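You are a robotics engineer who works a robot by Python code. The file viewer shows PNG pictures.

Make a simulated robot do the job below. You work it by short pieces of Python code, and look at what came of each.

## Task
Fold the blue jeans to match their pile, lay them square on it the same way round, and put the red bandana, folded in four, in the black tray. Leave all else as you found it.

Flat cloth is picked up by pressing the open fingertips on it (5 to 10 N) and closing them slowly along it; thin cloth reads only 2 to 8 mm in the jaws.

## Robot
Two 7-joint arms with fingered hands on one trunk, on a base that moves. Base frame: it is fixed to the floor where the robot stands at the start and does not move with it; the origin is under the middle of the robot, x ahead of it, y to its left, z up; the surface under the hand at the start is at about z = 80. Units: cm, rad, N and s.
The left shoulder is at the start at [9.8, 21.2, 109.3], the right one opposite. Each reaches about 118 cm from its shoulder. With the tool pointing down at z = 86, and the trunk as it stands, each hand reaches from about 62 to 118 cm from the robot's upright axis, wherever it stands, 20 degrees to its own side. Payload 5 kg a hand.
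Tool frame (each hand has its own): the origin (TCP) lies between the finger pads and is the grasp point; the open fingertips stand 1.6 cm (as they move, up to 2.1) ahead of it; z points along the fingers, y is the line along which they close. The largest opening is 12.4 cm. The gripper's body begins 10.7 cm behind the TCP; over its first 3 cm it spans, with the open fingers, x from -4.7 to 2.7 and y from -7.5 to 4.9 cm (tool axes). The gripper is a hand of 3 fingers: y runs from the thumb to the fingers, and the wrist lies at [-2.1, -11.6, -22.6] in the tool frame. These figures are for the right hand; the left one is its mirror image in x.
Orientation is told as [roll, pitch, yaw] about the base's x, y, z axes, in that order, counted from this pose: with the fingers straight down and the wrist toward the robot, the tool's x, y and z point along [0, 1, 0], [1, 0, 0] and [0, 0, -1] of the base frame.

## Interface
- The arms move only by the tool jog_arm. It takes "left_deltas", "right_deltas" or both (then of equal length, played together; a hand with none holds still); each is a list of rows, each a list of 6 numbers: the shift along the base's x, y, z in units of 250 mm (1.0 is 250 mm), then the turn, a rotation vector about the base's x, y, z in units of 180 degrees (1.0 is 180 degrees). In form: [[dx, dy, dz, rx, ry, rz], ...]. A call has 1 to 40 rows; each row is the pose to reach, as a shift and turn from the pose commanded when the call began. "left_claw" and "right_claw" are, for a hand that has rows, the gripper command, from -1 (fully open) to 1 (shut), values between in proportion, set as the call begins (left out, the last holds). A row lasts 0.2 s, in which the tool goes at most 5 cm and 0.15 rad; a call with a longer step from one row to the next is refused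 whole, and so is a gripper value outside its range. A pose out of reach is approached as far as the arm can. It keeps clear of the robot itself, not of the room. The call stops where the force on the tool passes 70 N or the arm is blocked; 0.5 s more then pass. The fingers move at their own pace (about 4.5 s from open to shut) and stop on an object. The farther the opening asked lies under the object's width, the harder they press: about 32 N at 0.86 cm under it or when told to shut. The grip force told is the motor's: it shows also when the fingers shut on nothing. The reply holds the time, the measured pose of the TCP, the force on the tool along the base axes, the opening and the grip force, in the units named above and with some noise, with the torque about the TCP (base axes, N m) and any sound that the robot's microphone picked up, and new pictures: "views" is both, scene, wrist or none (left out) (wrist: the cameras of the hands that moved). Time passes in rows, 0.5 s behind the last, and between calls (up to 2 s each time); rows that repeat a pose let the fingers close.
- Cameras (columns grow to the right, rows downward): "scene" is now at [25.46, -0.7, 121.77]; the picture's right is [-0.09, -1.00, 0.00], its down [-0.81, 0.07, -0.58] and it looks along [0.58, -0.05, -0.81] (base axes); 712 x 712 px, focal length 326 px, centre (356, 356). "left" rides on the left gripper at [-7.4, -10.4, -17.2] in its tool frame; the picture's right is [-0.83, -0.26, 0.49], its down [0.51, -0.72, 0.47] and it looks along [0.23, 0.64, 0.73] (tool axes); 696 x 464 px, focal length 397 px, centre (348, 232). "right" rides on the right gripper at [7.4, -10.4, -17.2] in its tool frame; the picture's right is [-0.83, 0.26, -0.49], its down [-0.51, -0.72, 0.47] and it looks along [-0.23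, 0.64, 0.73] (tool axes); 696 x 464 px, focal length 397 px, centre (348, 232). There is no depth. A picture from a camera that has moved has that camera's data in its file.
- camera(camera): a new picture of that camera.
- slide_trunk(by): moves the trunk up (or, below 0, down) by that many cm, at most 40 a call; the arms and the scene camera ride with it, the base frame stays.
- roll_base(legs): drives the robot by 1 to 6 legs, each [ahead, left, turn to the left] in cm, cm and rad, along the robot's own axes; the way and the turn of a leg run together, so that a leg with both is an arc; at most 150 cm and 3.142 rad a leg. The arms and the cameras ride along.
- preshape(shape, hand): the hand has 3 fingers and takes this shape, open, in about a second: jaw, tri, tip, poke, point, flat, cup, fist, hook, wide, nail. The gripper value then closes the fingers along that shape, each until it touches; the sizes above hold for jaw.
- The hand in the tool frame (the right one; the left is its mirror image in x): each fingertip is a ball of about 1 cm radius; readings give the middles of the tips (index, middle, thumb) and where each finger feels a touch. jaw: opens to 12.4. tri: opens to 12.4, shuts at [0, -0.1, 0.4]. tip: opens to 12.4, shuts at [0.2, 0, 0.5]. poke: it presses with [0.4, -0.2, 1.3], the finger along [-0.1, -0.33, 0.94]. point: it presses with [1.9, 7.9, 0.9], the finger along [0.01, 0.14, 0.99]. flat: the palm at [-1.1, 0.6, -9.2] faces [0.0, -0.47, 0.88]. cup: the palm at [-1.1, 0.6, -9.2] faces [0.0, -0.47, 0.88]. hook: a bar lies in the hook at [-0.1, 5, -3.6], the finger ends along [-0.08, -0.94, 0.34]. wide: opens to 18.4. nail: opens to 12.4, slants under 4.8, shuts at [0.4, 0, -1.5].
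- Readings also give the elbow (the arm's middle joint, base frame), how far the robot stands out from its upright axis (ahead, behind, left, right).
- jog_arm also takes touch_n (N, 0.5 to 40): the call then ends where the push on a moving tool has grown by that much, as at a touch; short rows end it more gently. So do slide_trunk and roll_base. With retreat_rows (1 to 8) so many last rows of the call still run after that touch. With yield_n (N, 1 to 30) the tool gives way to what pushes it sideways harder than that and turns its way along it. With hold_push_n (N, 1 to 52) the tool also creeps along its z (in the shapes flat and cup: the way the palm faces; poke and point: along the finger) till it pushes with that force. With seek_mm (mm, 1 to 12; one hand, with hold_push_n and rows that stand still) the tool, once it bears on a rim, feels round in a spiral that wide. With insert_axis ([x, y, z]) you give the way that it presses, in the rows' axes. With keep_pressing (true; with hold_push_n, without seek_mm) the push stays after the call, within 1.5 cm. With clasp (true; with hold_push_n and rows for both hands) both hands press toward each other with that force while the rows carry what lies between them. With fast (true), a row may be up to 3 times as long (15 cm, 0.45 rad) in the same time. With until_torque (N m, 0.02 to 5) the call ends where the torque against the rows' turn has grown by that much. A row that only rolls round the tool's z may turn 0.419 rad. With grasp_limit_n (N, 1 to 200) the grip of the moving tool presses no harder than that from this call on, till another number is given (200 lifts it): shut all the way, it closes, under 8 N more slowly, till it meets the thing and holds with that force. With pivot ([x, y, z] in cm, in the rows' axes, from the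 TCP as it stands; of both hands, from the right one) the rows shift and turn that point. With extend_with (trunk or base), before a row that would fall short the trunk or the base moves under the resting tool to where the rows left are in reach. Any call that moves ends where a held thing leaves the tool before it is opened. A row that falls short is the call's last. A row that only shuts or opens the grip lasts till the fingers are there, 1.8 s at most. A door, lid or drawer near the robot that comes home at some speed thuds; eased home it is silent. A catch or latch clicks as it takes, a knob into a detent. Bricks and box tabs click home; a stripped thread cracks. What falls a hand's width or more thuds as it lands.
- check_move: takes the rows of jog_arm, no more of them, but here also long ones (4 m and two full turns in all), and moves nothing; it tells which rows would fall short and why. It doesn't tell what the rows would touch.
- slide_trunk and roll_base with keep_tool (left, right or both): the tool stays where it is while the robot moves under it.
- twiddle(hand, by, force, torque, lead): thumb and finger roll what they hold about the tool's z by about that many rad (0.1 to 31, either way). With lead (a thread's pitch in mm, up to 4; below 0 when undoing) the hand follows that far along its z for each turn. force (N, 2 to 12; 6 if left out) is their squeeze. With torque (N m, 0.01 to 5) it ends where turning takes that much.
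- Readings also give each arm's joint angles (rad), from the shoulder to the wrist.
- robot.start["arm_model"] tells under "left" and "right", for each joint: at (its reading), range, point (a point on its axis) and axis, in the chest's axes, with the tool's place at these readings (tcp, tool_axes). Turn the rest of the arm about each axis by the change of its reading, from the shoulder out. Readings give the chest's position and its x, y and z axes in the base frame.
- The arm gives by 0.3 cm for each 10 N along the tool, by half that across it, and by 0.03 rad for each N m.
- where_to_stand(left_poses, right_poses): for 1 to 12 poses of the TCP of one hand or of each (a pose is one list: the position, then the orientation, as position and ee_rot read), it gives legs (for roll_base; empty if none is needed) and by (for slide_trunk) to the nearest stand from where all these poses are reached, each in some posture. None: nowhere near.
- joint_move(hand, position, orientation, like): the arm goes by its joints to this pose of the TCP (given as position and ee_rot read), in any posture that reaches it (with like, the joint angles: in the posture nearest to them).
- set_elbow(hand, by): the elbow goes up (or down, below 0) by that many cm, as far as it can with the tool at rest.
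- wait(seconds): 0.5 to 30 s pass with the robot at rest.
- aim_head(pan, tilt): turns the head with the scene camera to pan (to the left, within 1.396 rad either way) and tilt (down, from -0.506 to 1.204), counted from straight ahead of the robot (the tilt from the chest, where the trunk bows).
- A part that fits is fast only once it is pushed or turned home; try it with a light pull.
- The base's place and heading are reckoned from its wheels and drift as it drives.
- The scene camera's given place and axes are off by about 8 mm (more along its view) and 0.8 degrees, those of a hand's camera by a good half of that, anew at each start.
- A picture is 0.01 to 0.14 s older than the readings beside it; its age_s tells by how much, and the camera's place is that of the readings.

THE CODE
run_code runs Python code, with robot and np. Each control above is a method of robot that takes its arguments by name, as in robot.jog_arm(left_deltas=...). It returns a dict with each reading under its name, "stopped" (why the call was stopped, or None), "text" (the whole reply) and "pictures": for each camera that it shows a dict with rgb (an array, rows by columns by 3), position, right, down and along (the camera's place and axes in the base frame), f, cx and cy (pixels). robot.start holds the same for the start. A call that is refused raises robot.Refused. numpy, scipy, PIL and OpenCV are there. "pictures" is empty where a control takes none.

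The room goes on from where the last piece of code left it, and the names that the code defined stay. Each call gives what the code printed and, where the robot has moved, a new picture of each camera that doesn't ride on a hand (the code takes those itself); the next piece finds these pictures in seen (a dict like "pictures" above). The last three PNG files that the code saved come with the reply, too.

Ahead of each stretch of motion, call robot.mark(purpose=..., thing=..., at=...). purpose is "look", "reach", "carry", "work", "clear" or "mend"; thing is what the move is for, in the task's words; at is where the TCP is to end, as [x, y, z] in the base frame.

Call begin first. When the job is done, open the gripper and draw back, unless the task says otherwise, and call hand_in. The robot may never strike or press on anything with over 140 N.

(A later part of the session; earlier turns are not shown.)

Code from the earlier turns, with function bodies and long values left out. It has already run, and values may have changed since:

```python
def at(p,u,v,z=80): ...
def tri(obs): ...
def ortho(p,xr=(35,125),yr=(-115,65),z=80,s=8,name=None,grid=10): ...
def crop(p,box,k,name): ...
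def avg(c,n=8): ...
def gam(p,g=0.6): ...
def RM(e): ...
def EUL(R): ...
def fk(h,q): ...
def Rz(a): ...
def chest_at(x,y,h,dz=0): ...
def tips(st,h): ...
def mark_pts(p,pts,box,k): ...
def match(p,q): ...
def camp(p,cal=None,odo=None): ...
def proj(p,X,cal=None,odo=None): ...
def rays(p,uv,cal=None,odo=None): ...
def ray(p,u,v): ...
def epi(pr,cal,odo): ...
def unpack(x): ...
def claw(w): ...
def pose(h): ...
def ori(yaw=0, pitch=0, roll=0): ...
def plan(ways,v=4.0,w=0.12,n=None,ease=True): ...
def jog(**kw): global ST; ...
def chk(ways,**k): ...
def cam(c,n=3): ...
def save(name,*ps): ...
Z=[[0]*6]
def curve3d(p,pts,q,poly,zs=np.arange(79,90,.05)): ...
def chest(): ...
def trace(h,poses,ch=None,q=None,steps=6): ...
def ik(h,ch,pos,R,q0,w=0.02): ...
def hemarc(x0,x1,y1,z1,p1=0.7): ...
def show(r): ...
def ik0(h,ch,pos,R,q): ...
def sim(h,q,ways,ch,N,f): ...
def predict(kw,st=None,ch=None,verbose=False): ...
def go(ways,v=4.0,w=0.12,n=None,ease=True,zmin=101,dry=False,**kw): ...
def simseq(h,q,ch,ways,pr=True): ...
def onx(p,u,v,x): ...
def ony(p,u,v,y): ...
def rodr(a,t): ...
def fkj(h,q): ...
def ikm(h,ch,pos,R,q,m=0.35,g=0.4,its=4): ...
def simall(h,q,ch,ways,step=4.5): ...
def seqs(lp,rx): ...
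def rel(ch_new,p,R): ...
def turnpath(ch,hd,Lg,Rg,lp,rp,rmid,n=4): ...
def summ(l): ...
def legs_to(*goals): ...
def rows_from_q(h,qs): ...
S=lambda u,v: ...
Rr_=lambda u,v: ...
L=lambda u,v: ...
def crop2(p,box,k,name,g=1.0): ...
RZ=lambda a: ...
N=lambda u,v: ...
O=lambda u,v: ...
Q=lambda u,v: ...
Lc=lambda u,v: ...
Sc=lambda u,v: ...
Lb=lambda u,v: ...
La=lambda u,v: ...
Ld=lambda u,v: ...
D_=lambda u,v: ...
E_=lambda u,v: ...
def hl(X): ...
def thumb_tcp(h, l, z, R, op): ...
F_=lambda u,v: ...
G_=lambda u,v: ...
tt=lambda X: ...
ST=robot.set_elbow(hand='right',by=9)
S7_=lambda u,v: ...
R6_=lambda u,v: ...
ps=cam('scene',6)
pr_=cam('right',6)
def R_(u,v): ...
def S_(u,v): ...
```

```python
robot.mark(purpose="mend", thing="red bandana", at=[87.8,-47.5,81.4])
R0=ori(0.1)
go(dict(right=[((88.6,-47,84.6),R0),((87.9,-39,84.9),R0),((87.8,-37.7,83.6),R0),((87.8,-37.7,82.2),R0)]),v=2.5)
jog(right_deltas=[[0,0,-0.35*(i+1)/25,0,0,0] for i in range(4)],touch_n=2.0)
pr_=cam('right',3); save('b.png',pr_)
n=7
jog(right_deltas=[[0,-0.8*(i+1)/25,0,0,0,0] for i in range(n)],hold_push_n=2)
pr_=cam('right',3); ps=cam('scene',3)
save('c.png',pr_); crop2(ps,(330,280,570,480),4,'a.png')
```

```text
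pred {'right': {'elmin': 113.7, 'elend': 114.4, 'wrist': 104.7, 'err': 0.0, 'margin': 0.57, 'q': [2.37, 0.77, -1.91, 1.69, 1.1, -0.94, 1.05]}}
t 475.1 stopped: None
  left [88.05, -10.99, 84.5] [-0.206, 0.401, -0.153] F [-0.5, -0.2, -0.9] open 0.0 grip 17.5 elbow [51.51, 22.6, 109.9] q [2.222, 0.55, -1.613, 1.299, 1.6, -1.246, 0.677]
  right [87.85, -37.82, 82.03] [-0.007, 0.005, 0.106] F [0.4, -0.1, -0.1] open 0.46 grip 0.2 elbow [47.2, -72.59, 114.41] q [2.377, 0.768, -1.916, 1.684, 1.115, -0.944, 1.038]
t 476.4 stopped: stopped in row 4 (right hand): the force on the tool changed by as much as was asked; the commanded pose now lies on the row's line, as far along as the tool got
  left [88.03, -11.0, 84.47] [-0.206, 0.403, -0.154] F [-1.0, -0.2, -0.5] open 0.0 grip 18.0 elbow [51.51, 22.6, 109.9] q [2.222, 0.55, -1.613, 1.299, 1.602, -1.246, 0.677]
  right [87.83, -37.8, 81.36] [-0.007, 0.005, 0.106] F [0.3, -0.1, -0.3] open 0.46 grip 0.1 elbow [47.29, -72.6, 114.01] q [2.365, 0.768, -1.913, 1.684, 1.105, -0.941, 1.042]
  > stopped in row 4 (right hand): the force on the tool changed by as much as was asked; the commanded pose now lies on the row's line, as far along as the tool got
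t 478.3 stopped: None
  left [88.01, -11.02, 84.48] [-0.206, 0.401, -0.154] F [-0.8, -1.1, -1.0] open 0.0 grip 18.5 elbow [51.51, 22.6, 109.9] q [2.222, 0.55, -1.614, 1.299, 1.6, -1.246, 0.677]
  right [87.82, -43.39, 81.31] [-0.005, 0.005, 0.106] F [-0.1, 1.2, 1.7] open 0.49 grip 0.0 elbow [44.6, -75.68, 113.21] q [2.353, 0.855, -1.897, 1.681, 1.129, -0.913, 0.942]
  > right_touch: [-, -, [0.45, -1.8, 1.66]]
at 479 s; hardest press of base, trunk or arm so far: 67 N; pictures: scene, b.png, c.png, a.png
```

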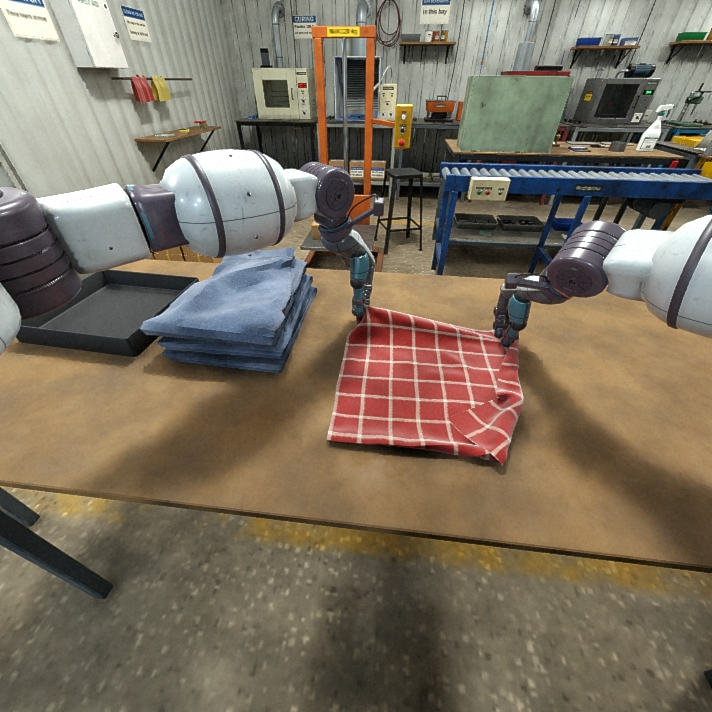

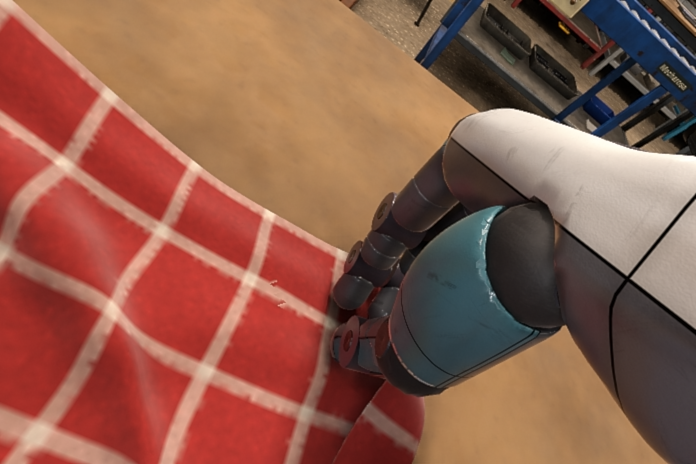

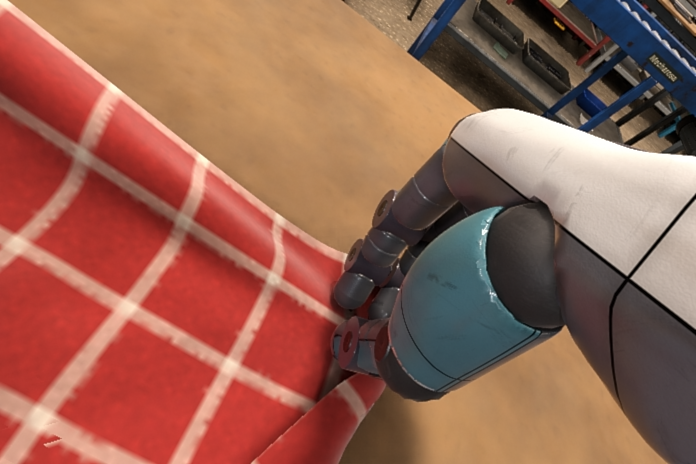

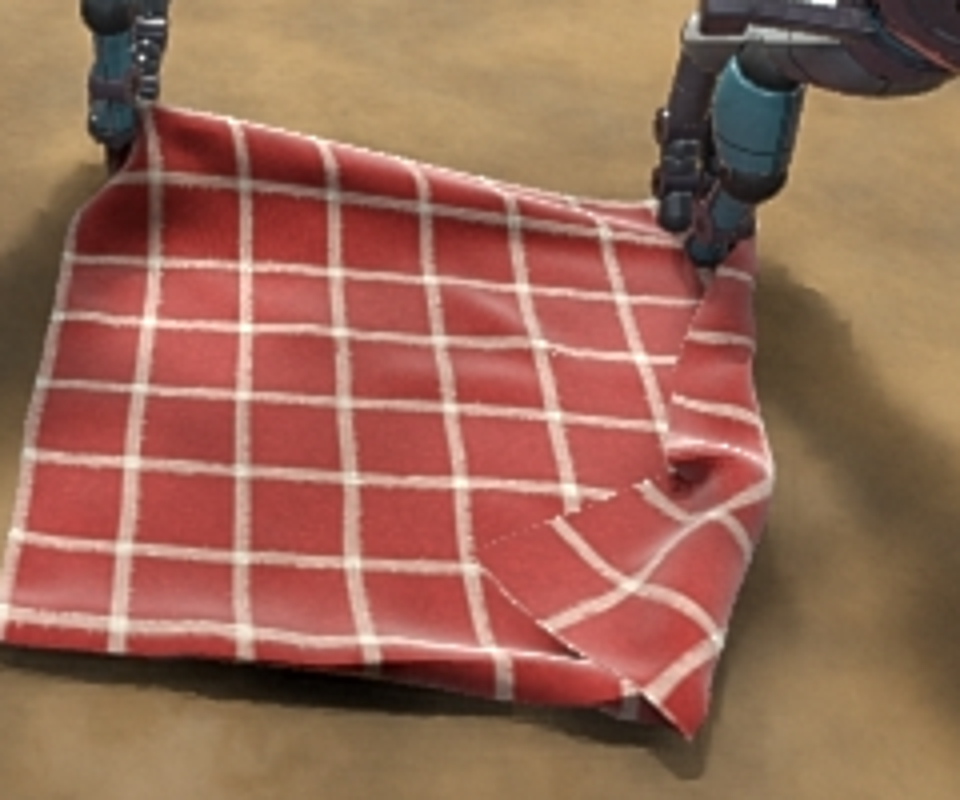

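```python
pr_=cam('right',6); ps=cam('scene',6)
crop2(pr_,(260,220,460,440),5,'c.png',0.7); crop2(ps,(470,310,540,380),14,'a.png',0.8)
```

```text
at 479 s; hardest press of base, trunk or arm so far: 67 N; pictures: c.png, a.png
```

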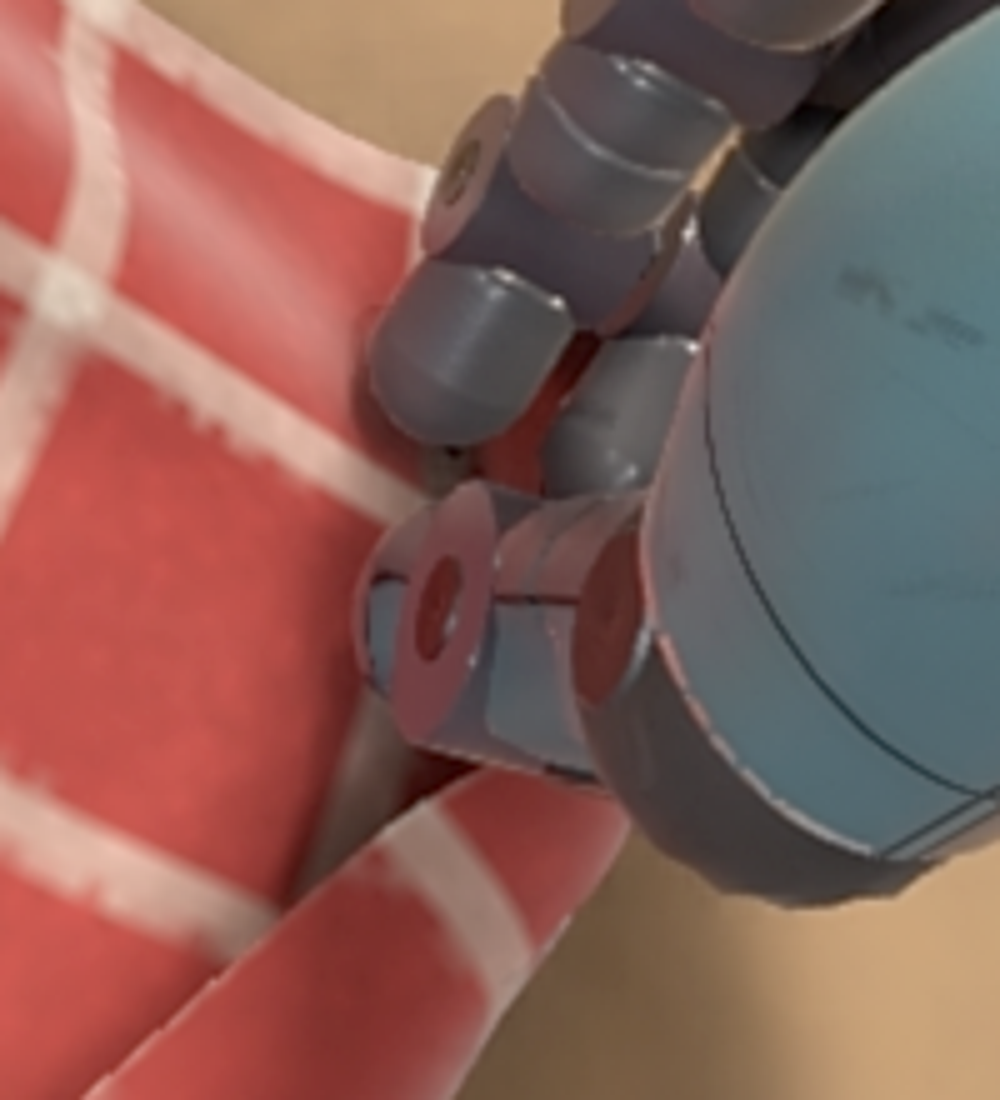

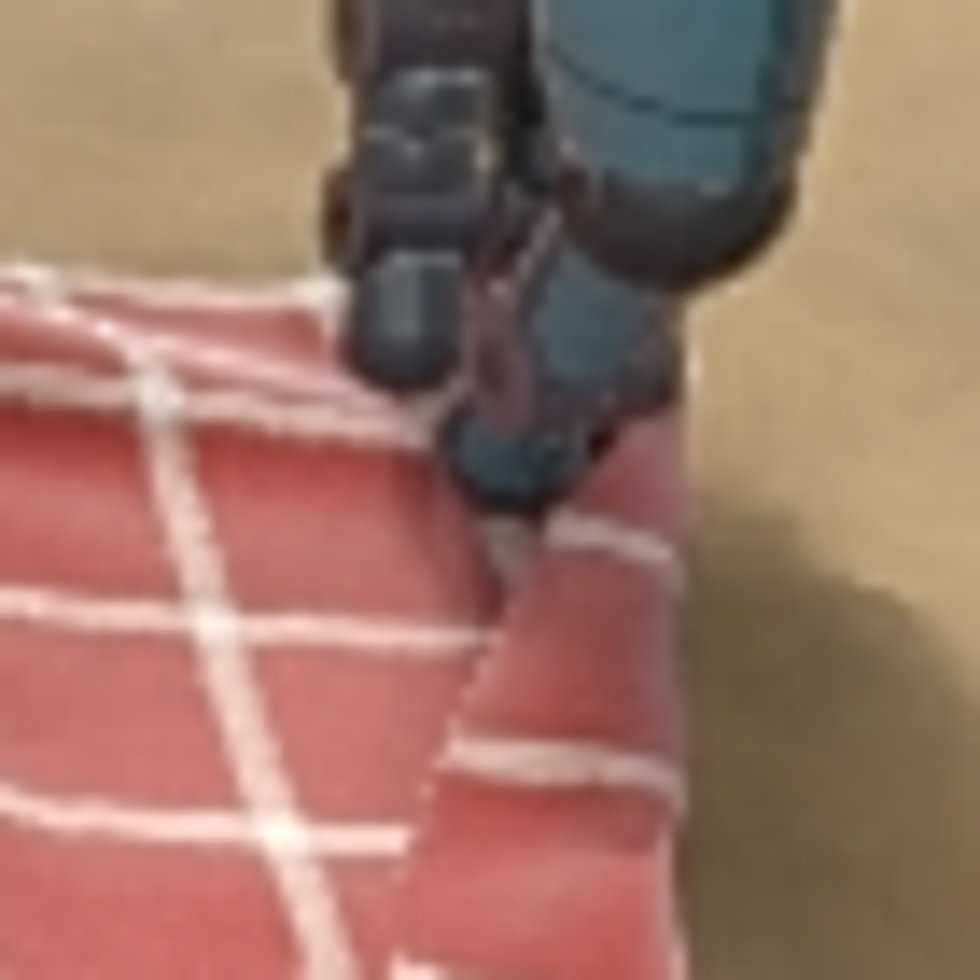

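```python
n=5
jog(right_deltas=[[-0.15*(i+1)/25,-0.6*(i+1)/25,0,0,0,0] for i in range(n)],hold_push_n=2)
pr_=cam('right',4); ps=cam('scene',4)
save('c.png',pr_); crop2(ps,(460,300,560,400),10,'a.png',0.8)
```

```text
t 480.2 stopped: None
  left [88.01, -10.99, 84.49] [-0.206, 0.401, -0.154] F [-0.9, -0.6, -0.6] open 0.0 grip 17.4 elbow [51.51, 22.6, 109.9] q [2.222, 0.55, -1.614, 1.299, 1.6, -1.246, 0.677]
  right [87.09, -46.38, 81.31] [-0.003, 0.003, 0.099] F [0.1, 0.4, 2.4] open 0.67 grip 0.1 elbow [42.7, -77.61, 112.8] q [2.349, 0.911, -1.888, 1.696, 1.133, -0.906, 0.908]
  > right_touch: [-, -, [0.42, -1.79, 1.67]]
at 480 s; hardest press of base, trunk or arm so far: 67 N; pictures: scene, c.png, a.png
```

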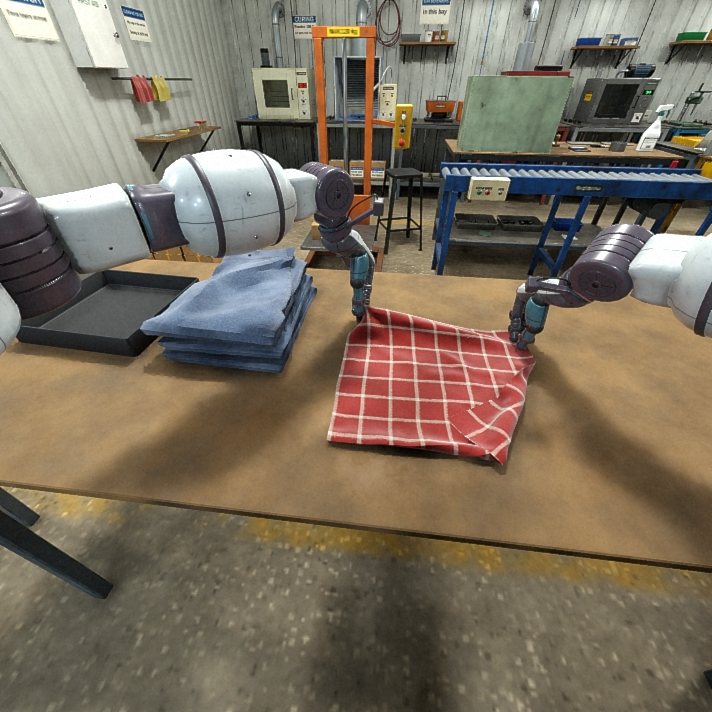

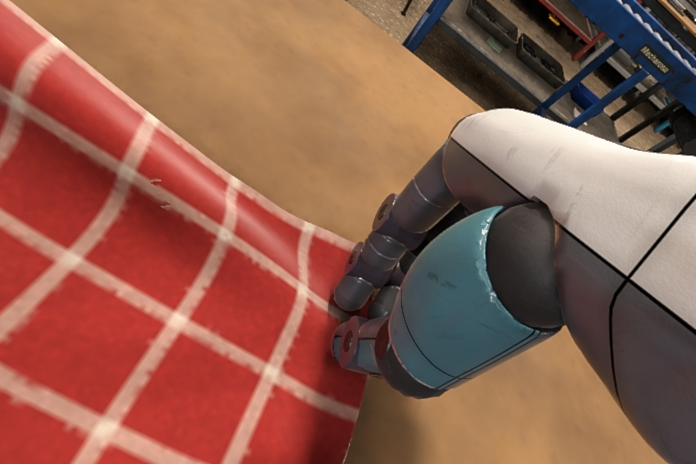

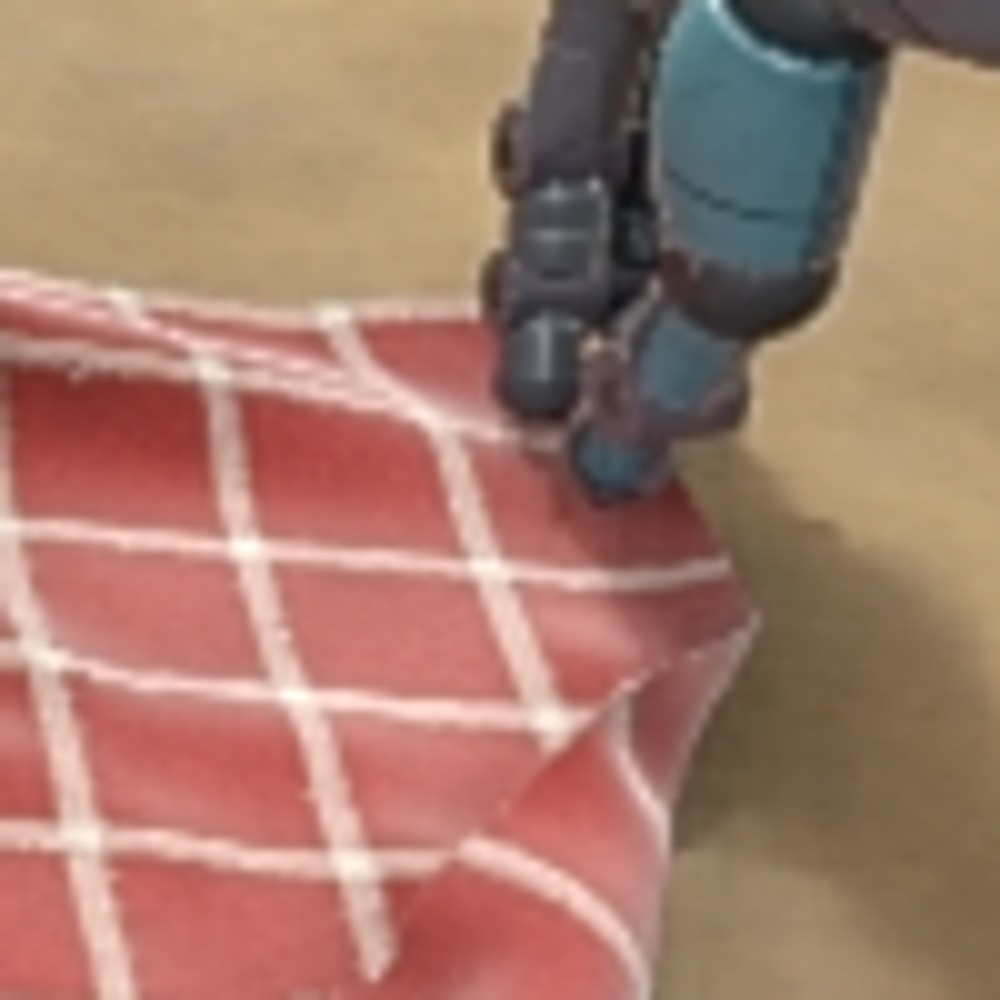

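```python
print(tips(ST,'right'))
for nm,uv in [('right edge a',(367,380)),('right edge b',(358,420)),('right edge c',(345,462)),('far edge near C',(353,243)),('far l7',(308,223)),('far l6',(236,177)),('l7 x l1',(301,290)),('l7 x l2',(272,372))]:
    print(nm,np.round(at(pr_,*uv,z=79.9),1))
ortho(pr_,xr=(75,100),yr=(-55,-30),z=79.9,s=36,name='c.png',grid=5)
```

```text
[[ 88.29 -45.43  80.89]
 [ 88.55 -47.86  80.87]
 [ 85.81 -46.46  80.88]]
right edge a [ 84.9 -48.4  79.9]
right edge b [ 82.9 -48.7  79.9]
right edge c [ 80.9 -48.7  79.9]
far edge near C [ 92.1 -44.5  79.9]
far l7 [ 91.4 -41.5  79.9]
far l6 [ 91.1 -36.5  79.9]
l7 x l1 [ 87.2 -43.1  79.9]
l7 x l2 [ 82.7 -43.7  79.9]
at 480 s; hardest press of base, trunk or arm so far: 67 N; pictures: c.png
```

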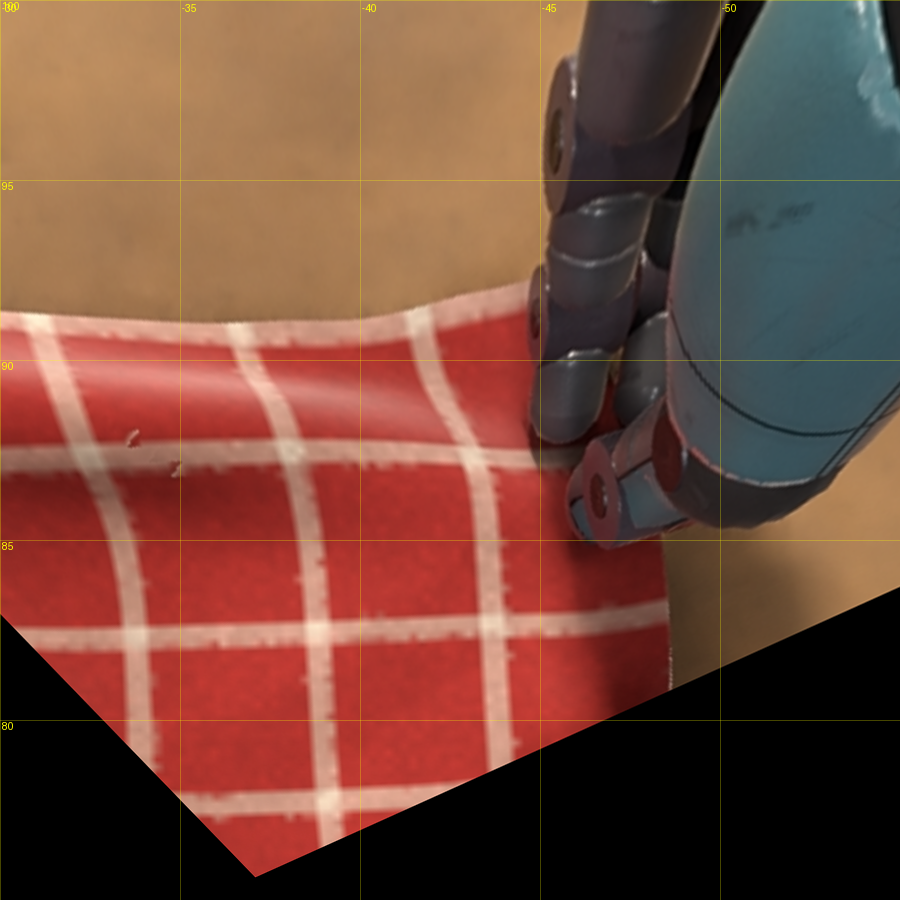

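```python
robot.mark(purpose="reach", thing="red bandana", at=[89.6,-42.4,81.35])
go(dict(right=[((87.1,-45.0,81.45),ori(0.12)),((87.3,-44.0,83.0),ori(0.15))]),v=1.0)
go(dict(right=[((89.6,-42.4,83.2),ori(0.25))]),n=6,right_claw=claw(5.0))
pr_=cam('right',4); ps=cam('scene',4)
print(tips(ST,'right'))
save('b.png',pr_); crop2(ps,(460,300,560,400),10,'a.png',0.8)
ortho(pr_,xr=(75,100),yr=(-55,-30),z=79.9,s=36,name='c.png',grid=5)
```

```text
pred {'right': {'elmin': 112.8, 'elend': 113.5, 'wrist': 103.9, 'err': 0.0, 'margin': 0.6, 'q': [2.36, 0.89, -1.88, 1.7, 1.17, -0.91, 0.87]}}
t 482.0 stopped: None
  left [88.04, -11.0, 84.47] [-0.206, 0.403, -0.154] F [-1.1, -0.2, -0.7] open 0.0 grip 18.4 elbow [51.51, 22.6, 109.9] q [2.222, 0.55, -1.614, 1.299, 1.602, -1.246, 0.677]
  right [87.26, -43.95, 82.88] [0.002, 0.004, 0.152] F [0.2, -0.1, -0.2] open 0.67 grip 0.0 elbow [43.6, -76.82, 113.19] q [2.354, 0.887, -1.864, 1.695, 1.171, -0.913, 0.859]
pred {'right': {'elmin': 113.1, 'elend': 113.1, 'wrist': 105.5, 'err': 0.0, 'margin': 0.61, 'q': [2.34, 0.84, -1.85, 1.61, 1.26, -0.86, 0.7]}}
t 483.7 stopped: None
  left [88.03, -11.01, 84.47] [-0.206, 0.403, -0.154] F [-0.8, 0.0, -0.7] open 0.0 grip 17.6 elbow [51.49, 22.62, 109.8] q [2.224, 0.55, -1.613, 1.299, 1.602, -1.248, 0.677]
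  right [89.69, -42.45, 83.28] [-0.002, -0.007, 0.251] F [0.4, -0.4, -0.1] open 4.87 grip 0.1 elbow [45.09, -75.21, 113.29] q [2.356, 0.84, -1.862, 1.614, 1.253, -0.852, 0.709]
[[ 92.8  -40.72  82.76]
 [ 93.3  -43.04  82.67]
 [ 86.17 -43.37  82.89]]
at 484 s; hardest press of base, trunk or arm so far: 67 N; pictures: scene, b.png, a.png, c.png
```

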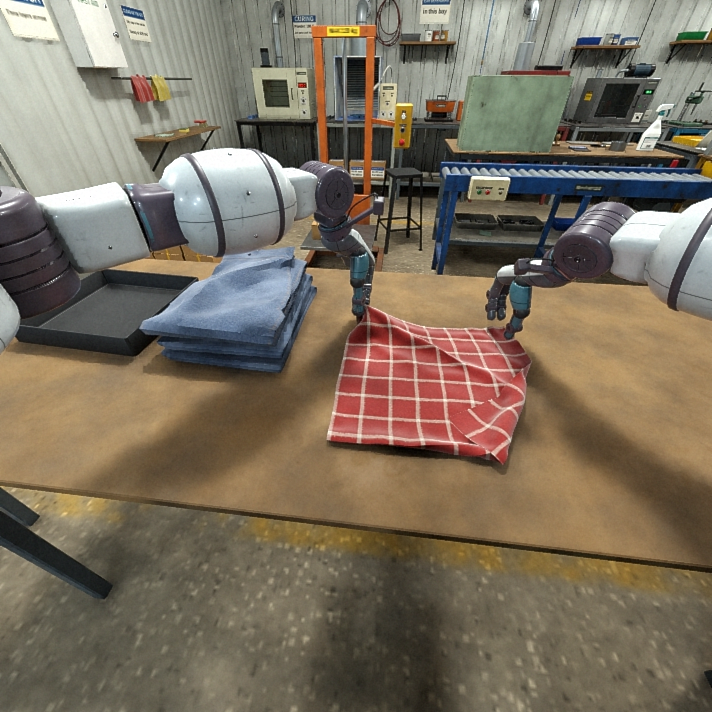

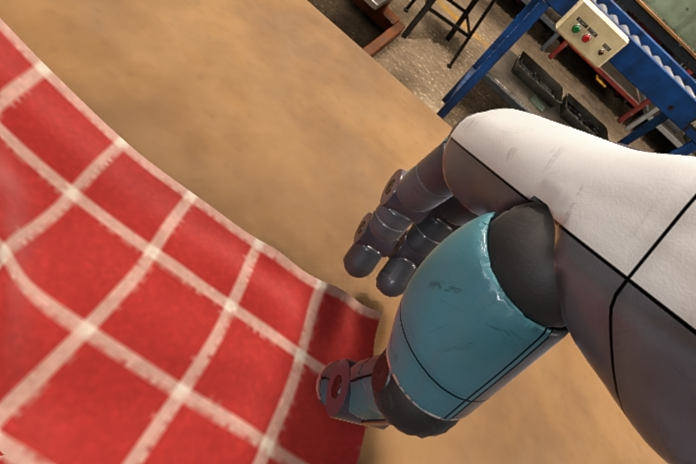

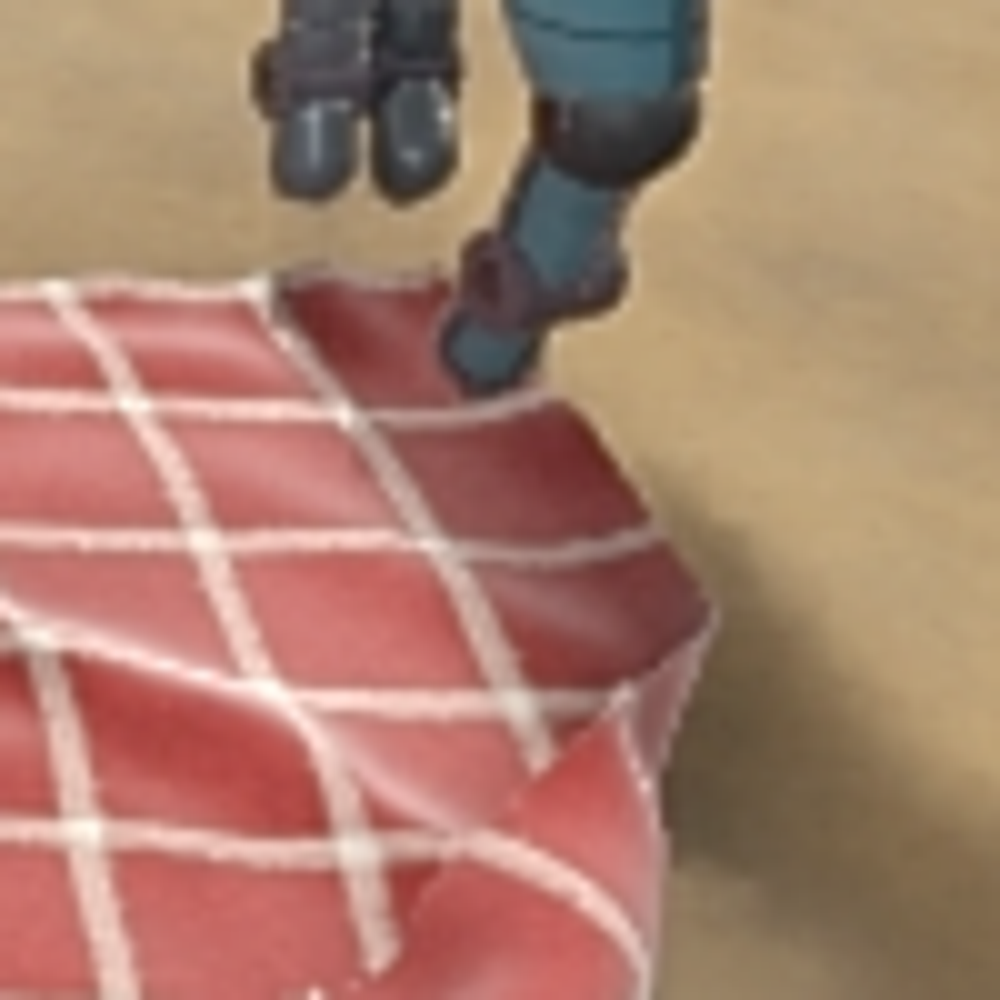

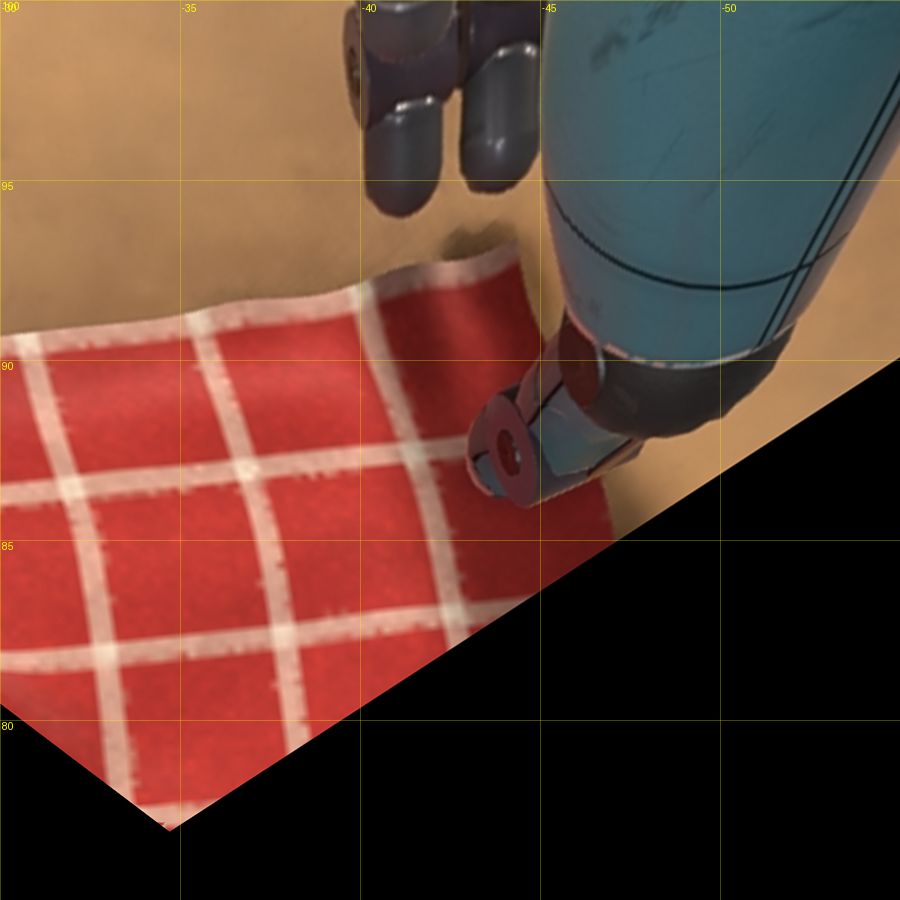

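```python
p,_=pose('right')
d=np.array([90.0,-42.35,82.0])-p
rows=[list(d*(i+1)/3/25)+[0,0,0] for i in range(3)]+[list((d+[0,0,-0.35*(i+1)])/25)+[0,0,0] for i in range(4)]
jog(right_deltas=rows,touch_n=3)
jog(right_deltas=Z*4,hold_push_n=5)
jog(right_deltas=Z*12,right_claw=1,hold_push_n=5,grasp_limit_n=18)
pr_=cam('right',4); ps=cam('scene',4)
save('b.png',pr_); crop2(ps,(460,300,560,400),10,'a.png',0.8)
```

```text
t 485.6 stopped: stopped in row 7 (right hand): the force on the tool changed by as much as was asked; the commanded pose now lies on the row's line, as far along as the tool got
  left [88.02, -11.01, 84.47] [-0.206, 0.403, -0.154] F [-0.7, -0.2, -0.2] open 0.0 grip 18.0 elbow [51.49, 22.62, 109.8] q [2.224, 0.55, -1.613, 1.299, 1.602, -1.246, 0.677]
  right [89.98, -42.37, 81.3] [-0.002, -0.007, 0.25] F [0.2, 0.0, 0.3] open 4.9 grip 0.1 elbow [45.5, -74.79, 112.61] q [2.334, 0.829, -1.876, 1.6, 1.234, -0.824, 0.721]
  > stopped in row 7 (right hand): the force on the tool changed by as much as was asked; the commanded pose now lies on the row's line, as far along as the tool got
t 486.9 stopped: None
  left [87.99, -10.99, 84.51] [-0.206, 0.401, -0.154] F [-0.6, -0.4, -0.4] open 0.0 grip 17.8 elbow [51.49, 22.62, 109.8] q [2.224, 0.55, -1.613, 1.299, 1.602, -1.246, 0.677]
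  right [89.93, -42.33, 81.32] [-0.002, -0.002, 0.251] F [0.7, -0.5, 5.5] open 4.81 grip 0.0 elbow [45.58, -74.69, 112.6] q [2.334, 0.827, -1.874, 1.595, 1.243, -0.827, 0.714]
  > right_touch: [-, -, [0.48, -4.11, 1.69]]
t 491.6 stopped: None
  left [87.99, -10.99, 84.52] [-0.206, 0.401, -0.154] F [-0.6, -0.2, -0.4] open 0.0 grip 18.0 elbow [51.49, 22.62, 109.8] q [2.224, 0.55, -1.613, 1.299, 1.602, -1.246, 0.677]
  right [89.92, -42.26, 81.28] [0.0, -0.005, 0.251] F [-0.5, 1.3, 6.1] open 0.0 grip 18.2 elbow [45.6, -74.82, 112.5] q [2.33, 0.829, -1.871, 1.599, 1.234, -0.826, 0.719]
at 492 s; hardest press of base, trunk or arm so far: 67 N; pictures: scene, b.png, a.png
```

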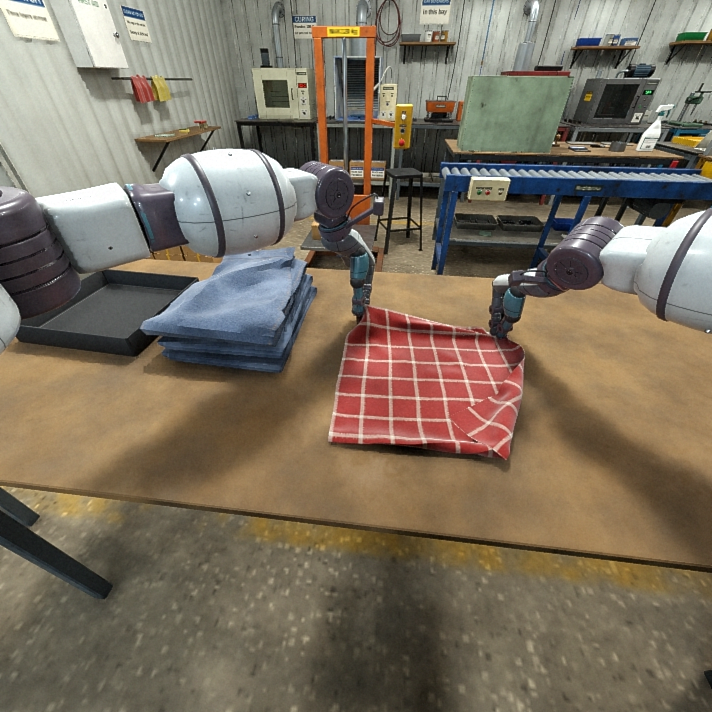

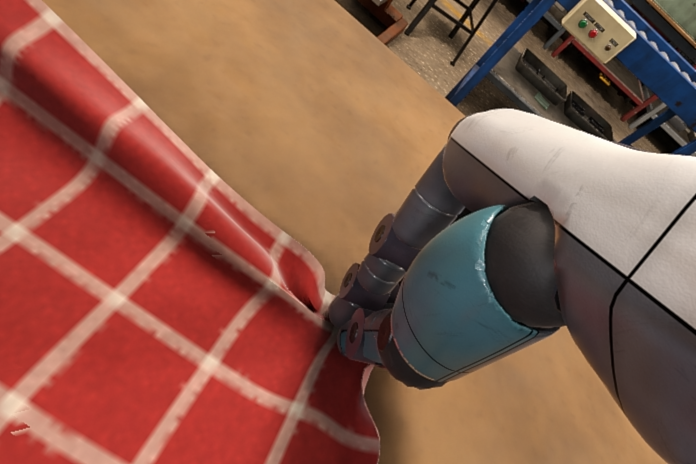

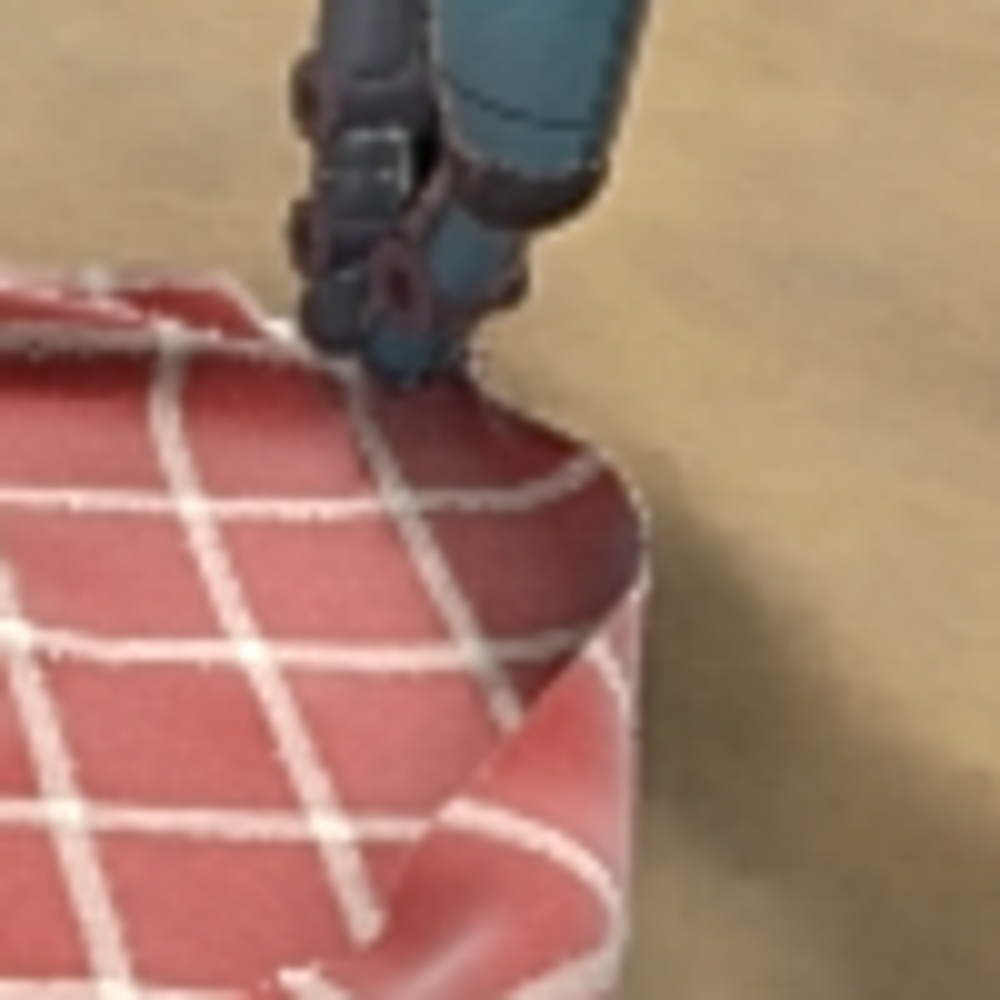

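```python
robot.mark(purpose="work", thing="red bandana", at=[57,-43.7,120.7])
W1=dict(left=[((87.5,-11,88),ori(-0.12,0.3,-0.2)),((83,-11.2,98),ori(-0.05,0.1,-0.2))],
        right=[((88.8,-42.6,85.5),ori(0.2)),((83,-43.5,95.7),ori(0.05,0.0,0.05))])
go(W1,v=3.0)
pr_=cam('right',3); pl_=cam('left',3); ps=cam('scene',3)
save('b.png',pl_); save('c.png',pr_); crop2(ps,(310,220,570,480),4,'a.png')
```

```text
pred {'left': {'elmin': 110.2, 'elend': 116.2, 'wrist': 109.6, 'err': 0.0, 'margin': 0.58, 'q': [2.39, 0.73, -1.59, 1.71, 1.38, -1.2, 1.04]}, 'right': {'elmin': 112.9, 'elend': 118.2, 'wrist': 104.7, 'err': 0.0, 'margin': 0.44, 'q': [2.53, 0.95, -1.81, 1.82, 1.28, -1.1, 0.95]}}
t 493.8 stopped: None
  left [82.98, -11.21, 97.95] [-0.198, 0.103, -0.054] F [-0.8, -0.9, -0.6] open 0.0 grip 18.1 elbow [46.11, 29.8, 116.1] q [2.396, 0.731, -1.588, 1.709, 1.388, -1.199, 1.035]
  right [83.03, -43.63, 95.26] [0.049, 0.002, 0.052] F [0.1, -0.4, -0.4] open 0.0 grip 17.9 elbow [40.3, -78.81, 117.99] q [2.532, 0.949, -1.817, 1.819, 1.283, -1.094, 0.953]
at 494 s; hardest press of base, trunk or arm so far: 67 N; pictures: scene, b.png, c.png, a.png
```

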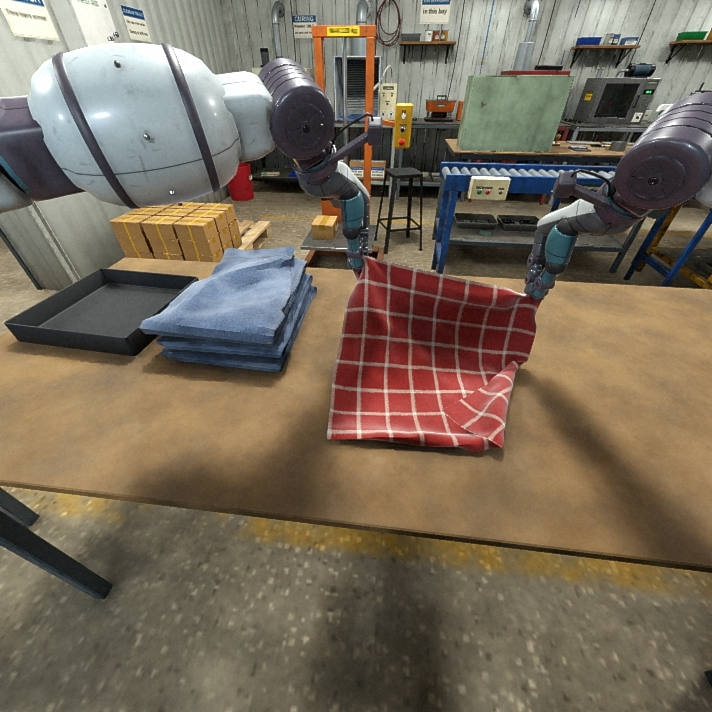

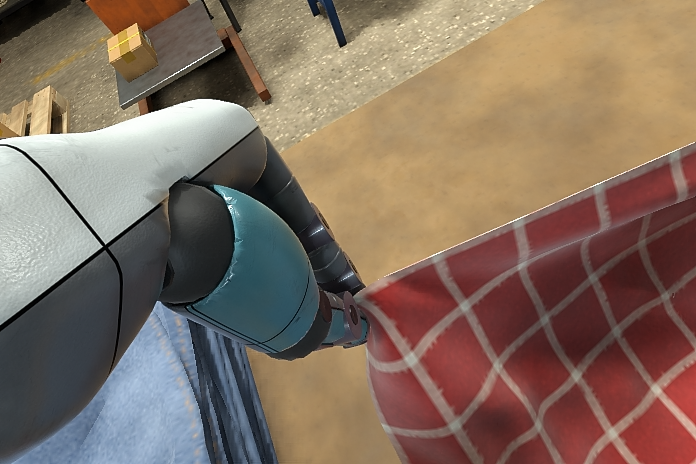

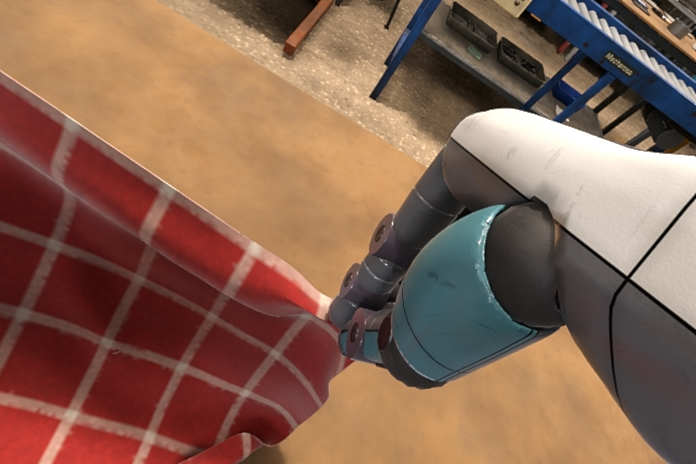

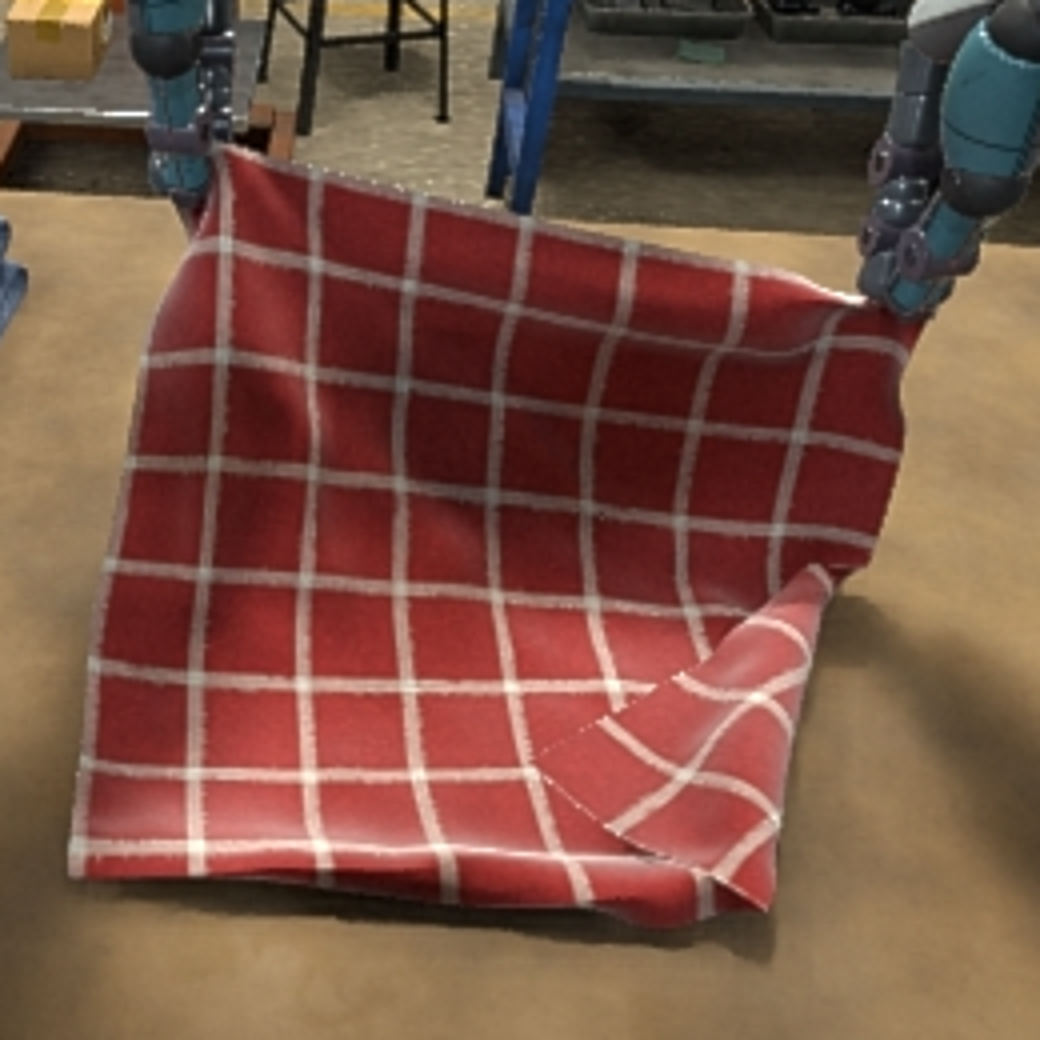

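```python
W2=dict(left=[((73,-11.2,112),ori(0,0,-0.2)),((58,-11.2,122.5),ori(0,-0.15,-0.2))],
        right=[((73,-43.9,110.7),ori(0,0,0.1)),((58,-43.9,121.4),ori(0,-0.15,0.1))])
go(W2,v=3.0)
pr_=cam('right',3); pl_=cam('left',3); ps=cam('scene',3)
save('b.png',pl_); save('c.png',pr_)
```

```text
pred {'left': {'elmin': 116.4, 'elend': 124.4, 'wrist': 121.4, 'err': 0.0, 'margin': 0.29, 'q': [2.66, 0.89, -1.2, 2.21, 1.51, -1.61, 1.38]}, 'right': {'elmin': 118.2, 'elend': 119.7, 'wrist': 118.5, 'err': 0.0, 'margin': 0.28, 'q': [2.66, 1.16, -1.19, 2.23, 1.54, -1.65, 1.12]}}
t 497.8 stopped: None
  left [57.98, -11.14, 122.54] [-0.201, -0.155, 0.005] F [-0.7, -0.2, -0.7] open 0.0 grip 17.8 elbow [36.91, 35.7, 124.9] q [2.674, 0.899, -1.222, 2.217, 1.504, -1.599, 1.389]
  right [57.98, -43.89, 121.42] [0.096, -0.15, -0.003] F [0.1, 0.6, -0.2] open 0.0 grip 18.3 elbow [30.51, -84.62, 119.89] q [2.651, 1.157, -1.19, 2.238, 1.529, -1.653, 1.127]
at 502 s; hardest press of base, trunk or arm so far: 67 N; pictures: scene, b.png, c.png
```

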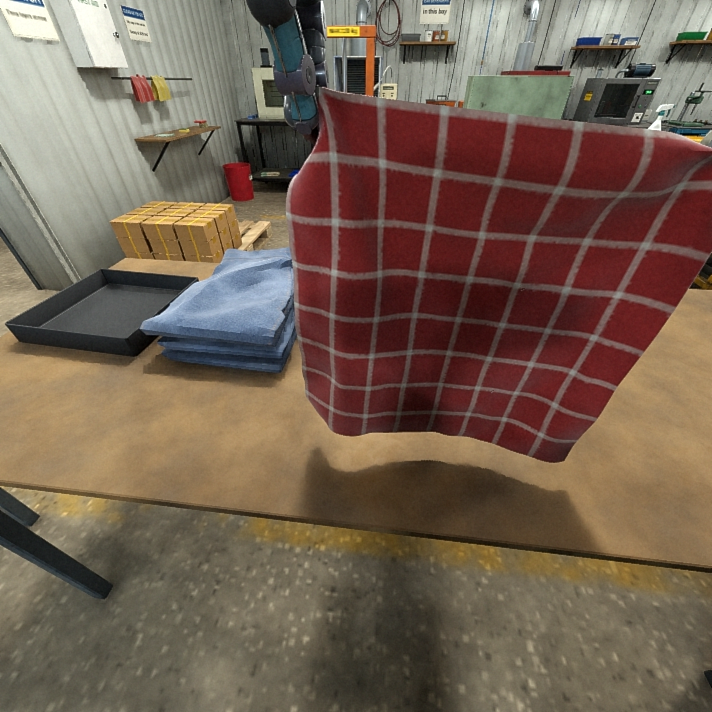

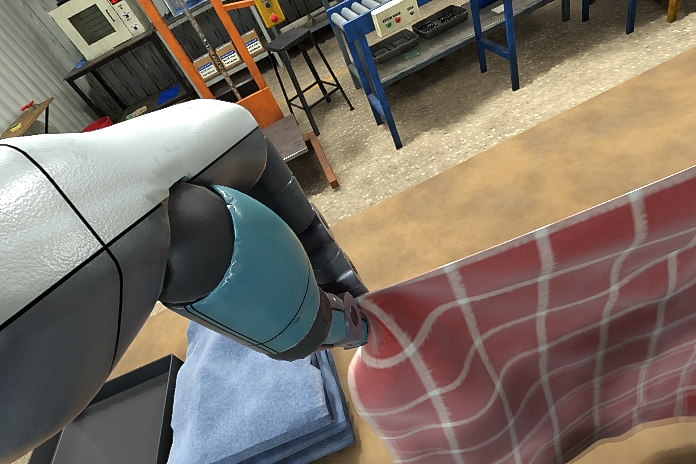

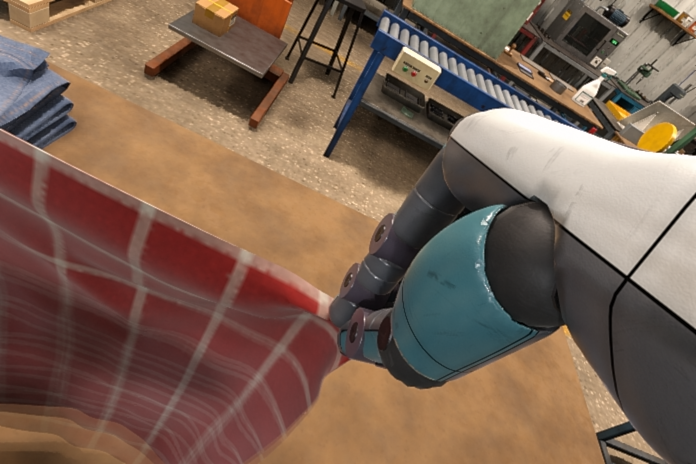

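```python
ps=cam('scene',1); pl_=cam('left',1); pr_=cam('right',1)
crop2(ps,(270,300,630,540),3,'a.png',0.8); save('b.png',pl_); save('c.png',pr_)
```

```text
at 502 s; hardest press of base, trunk or arm so far: 67 N; pictures: a.png, b.png, c.png
```

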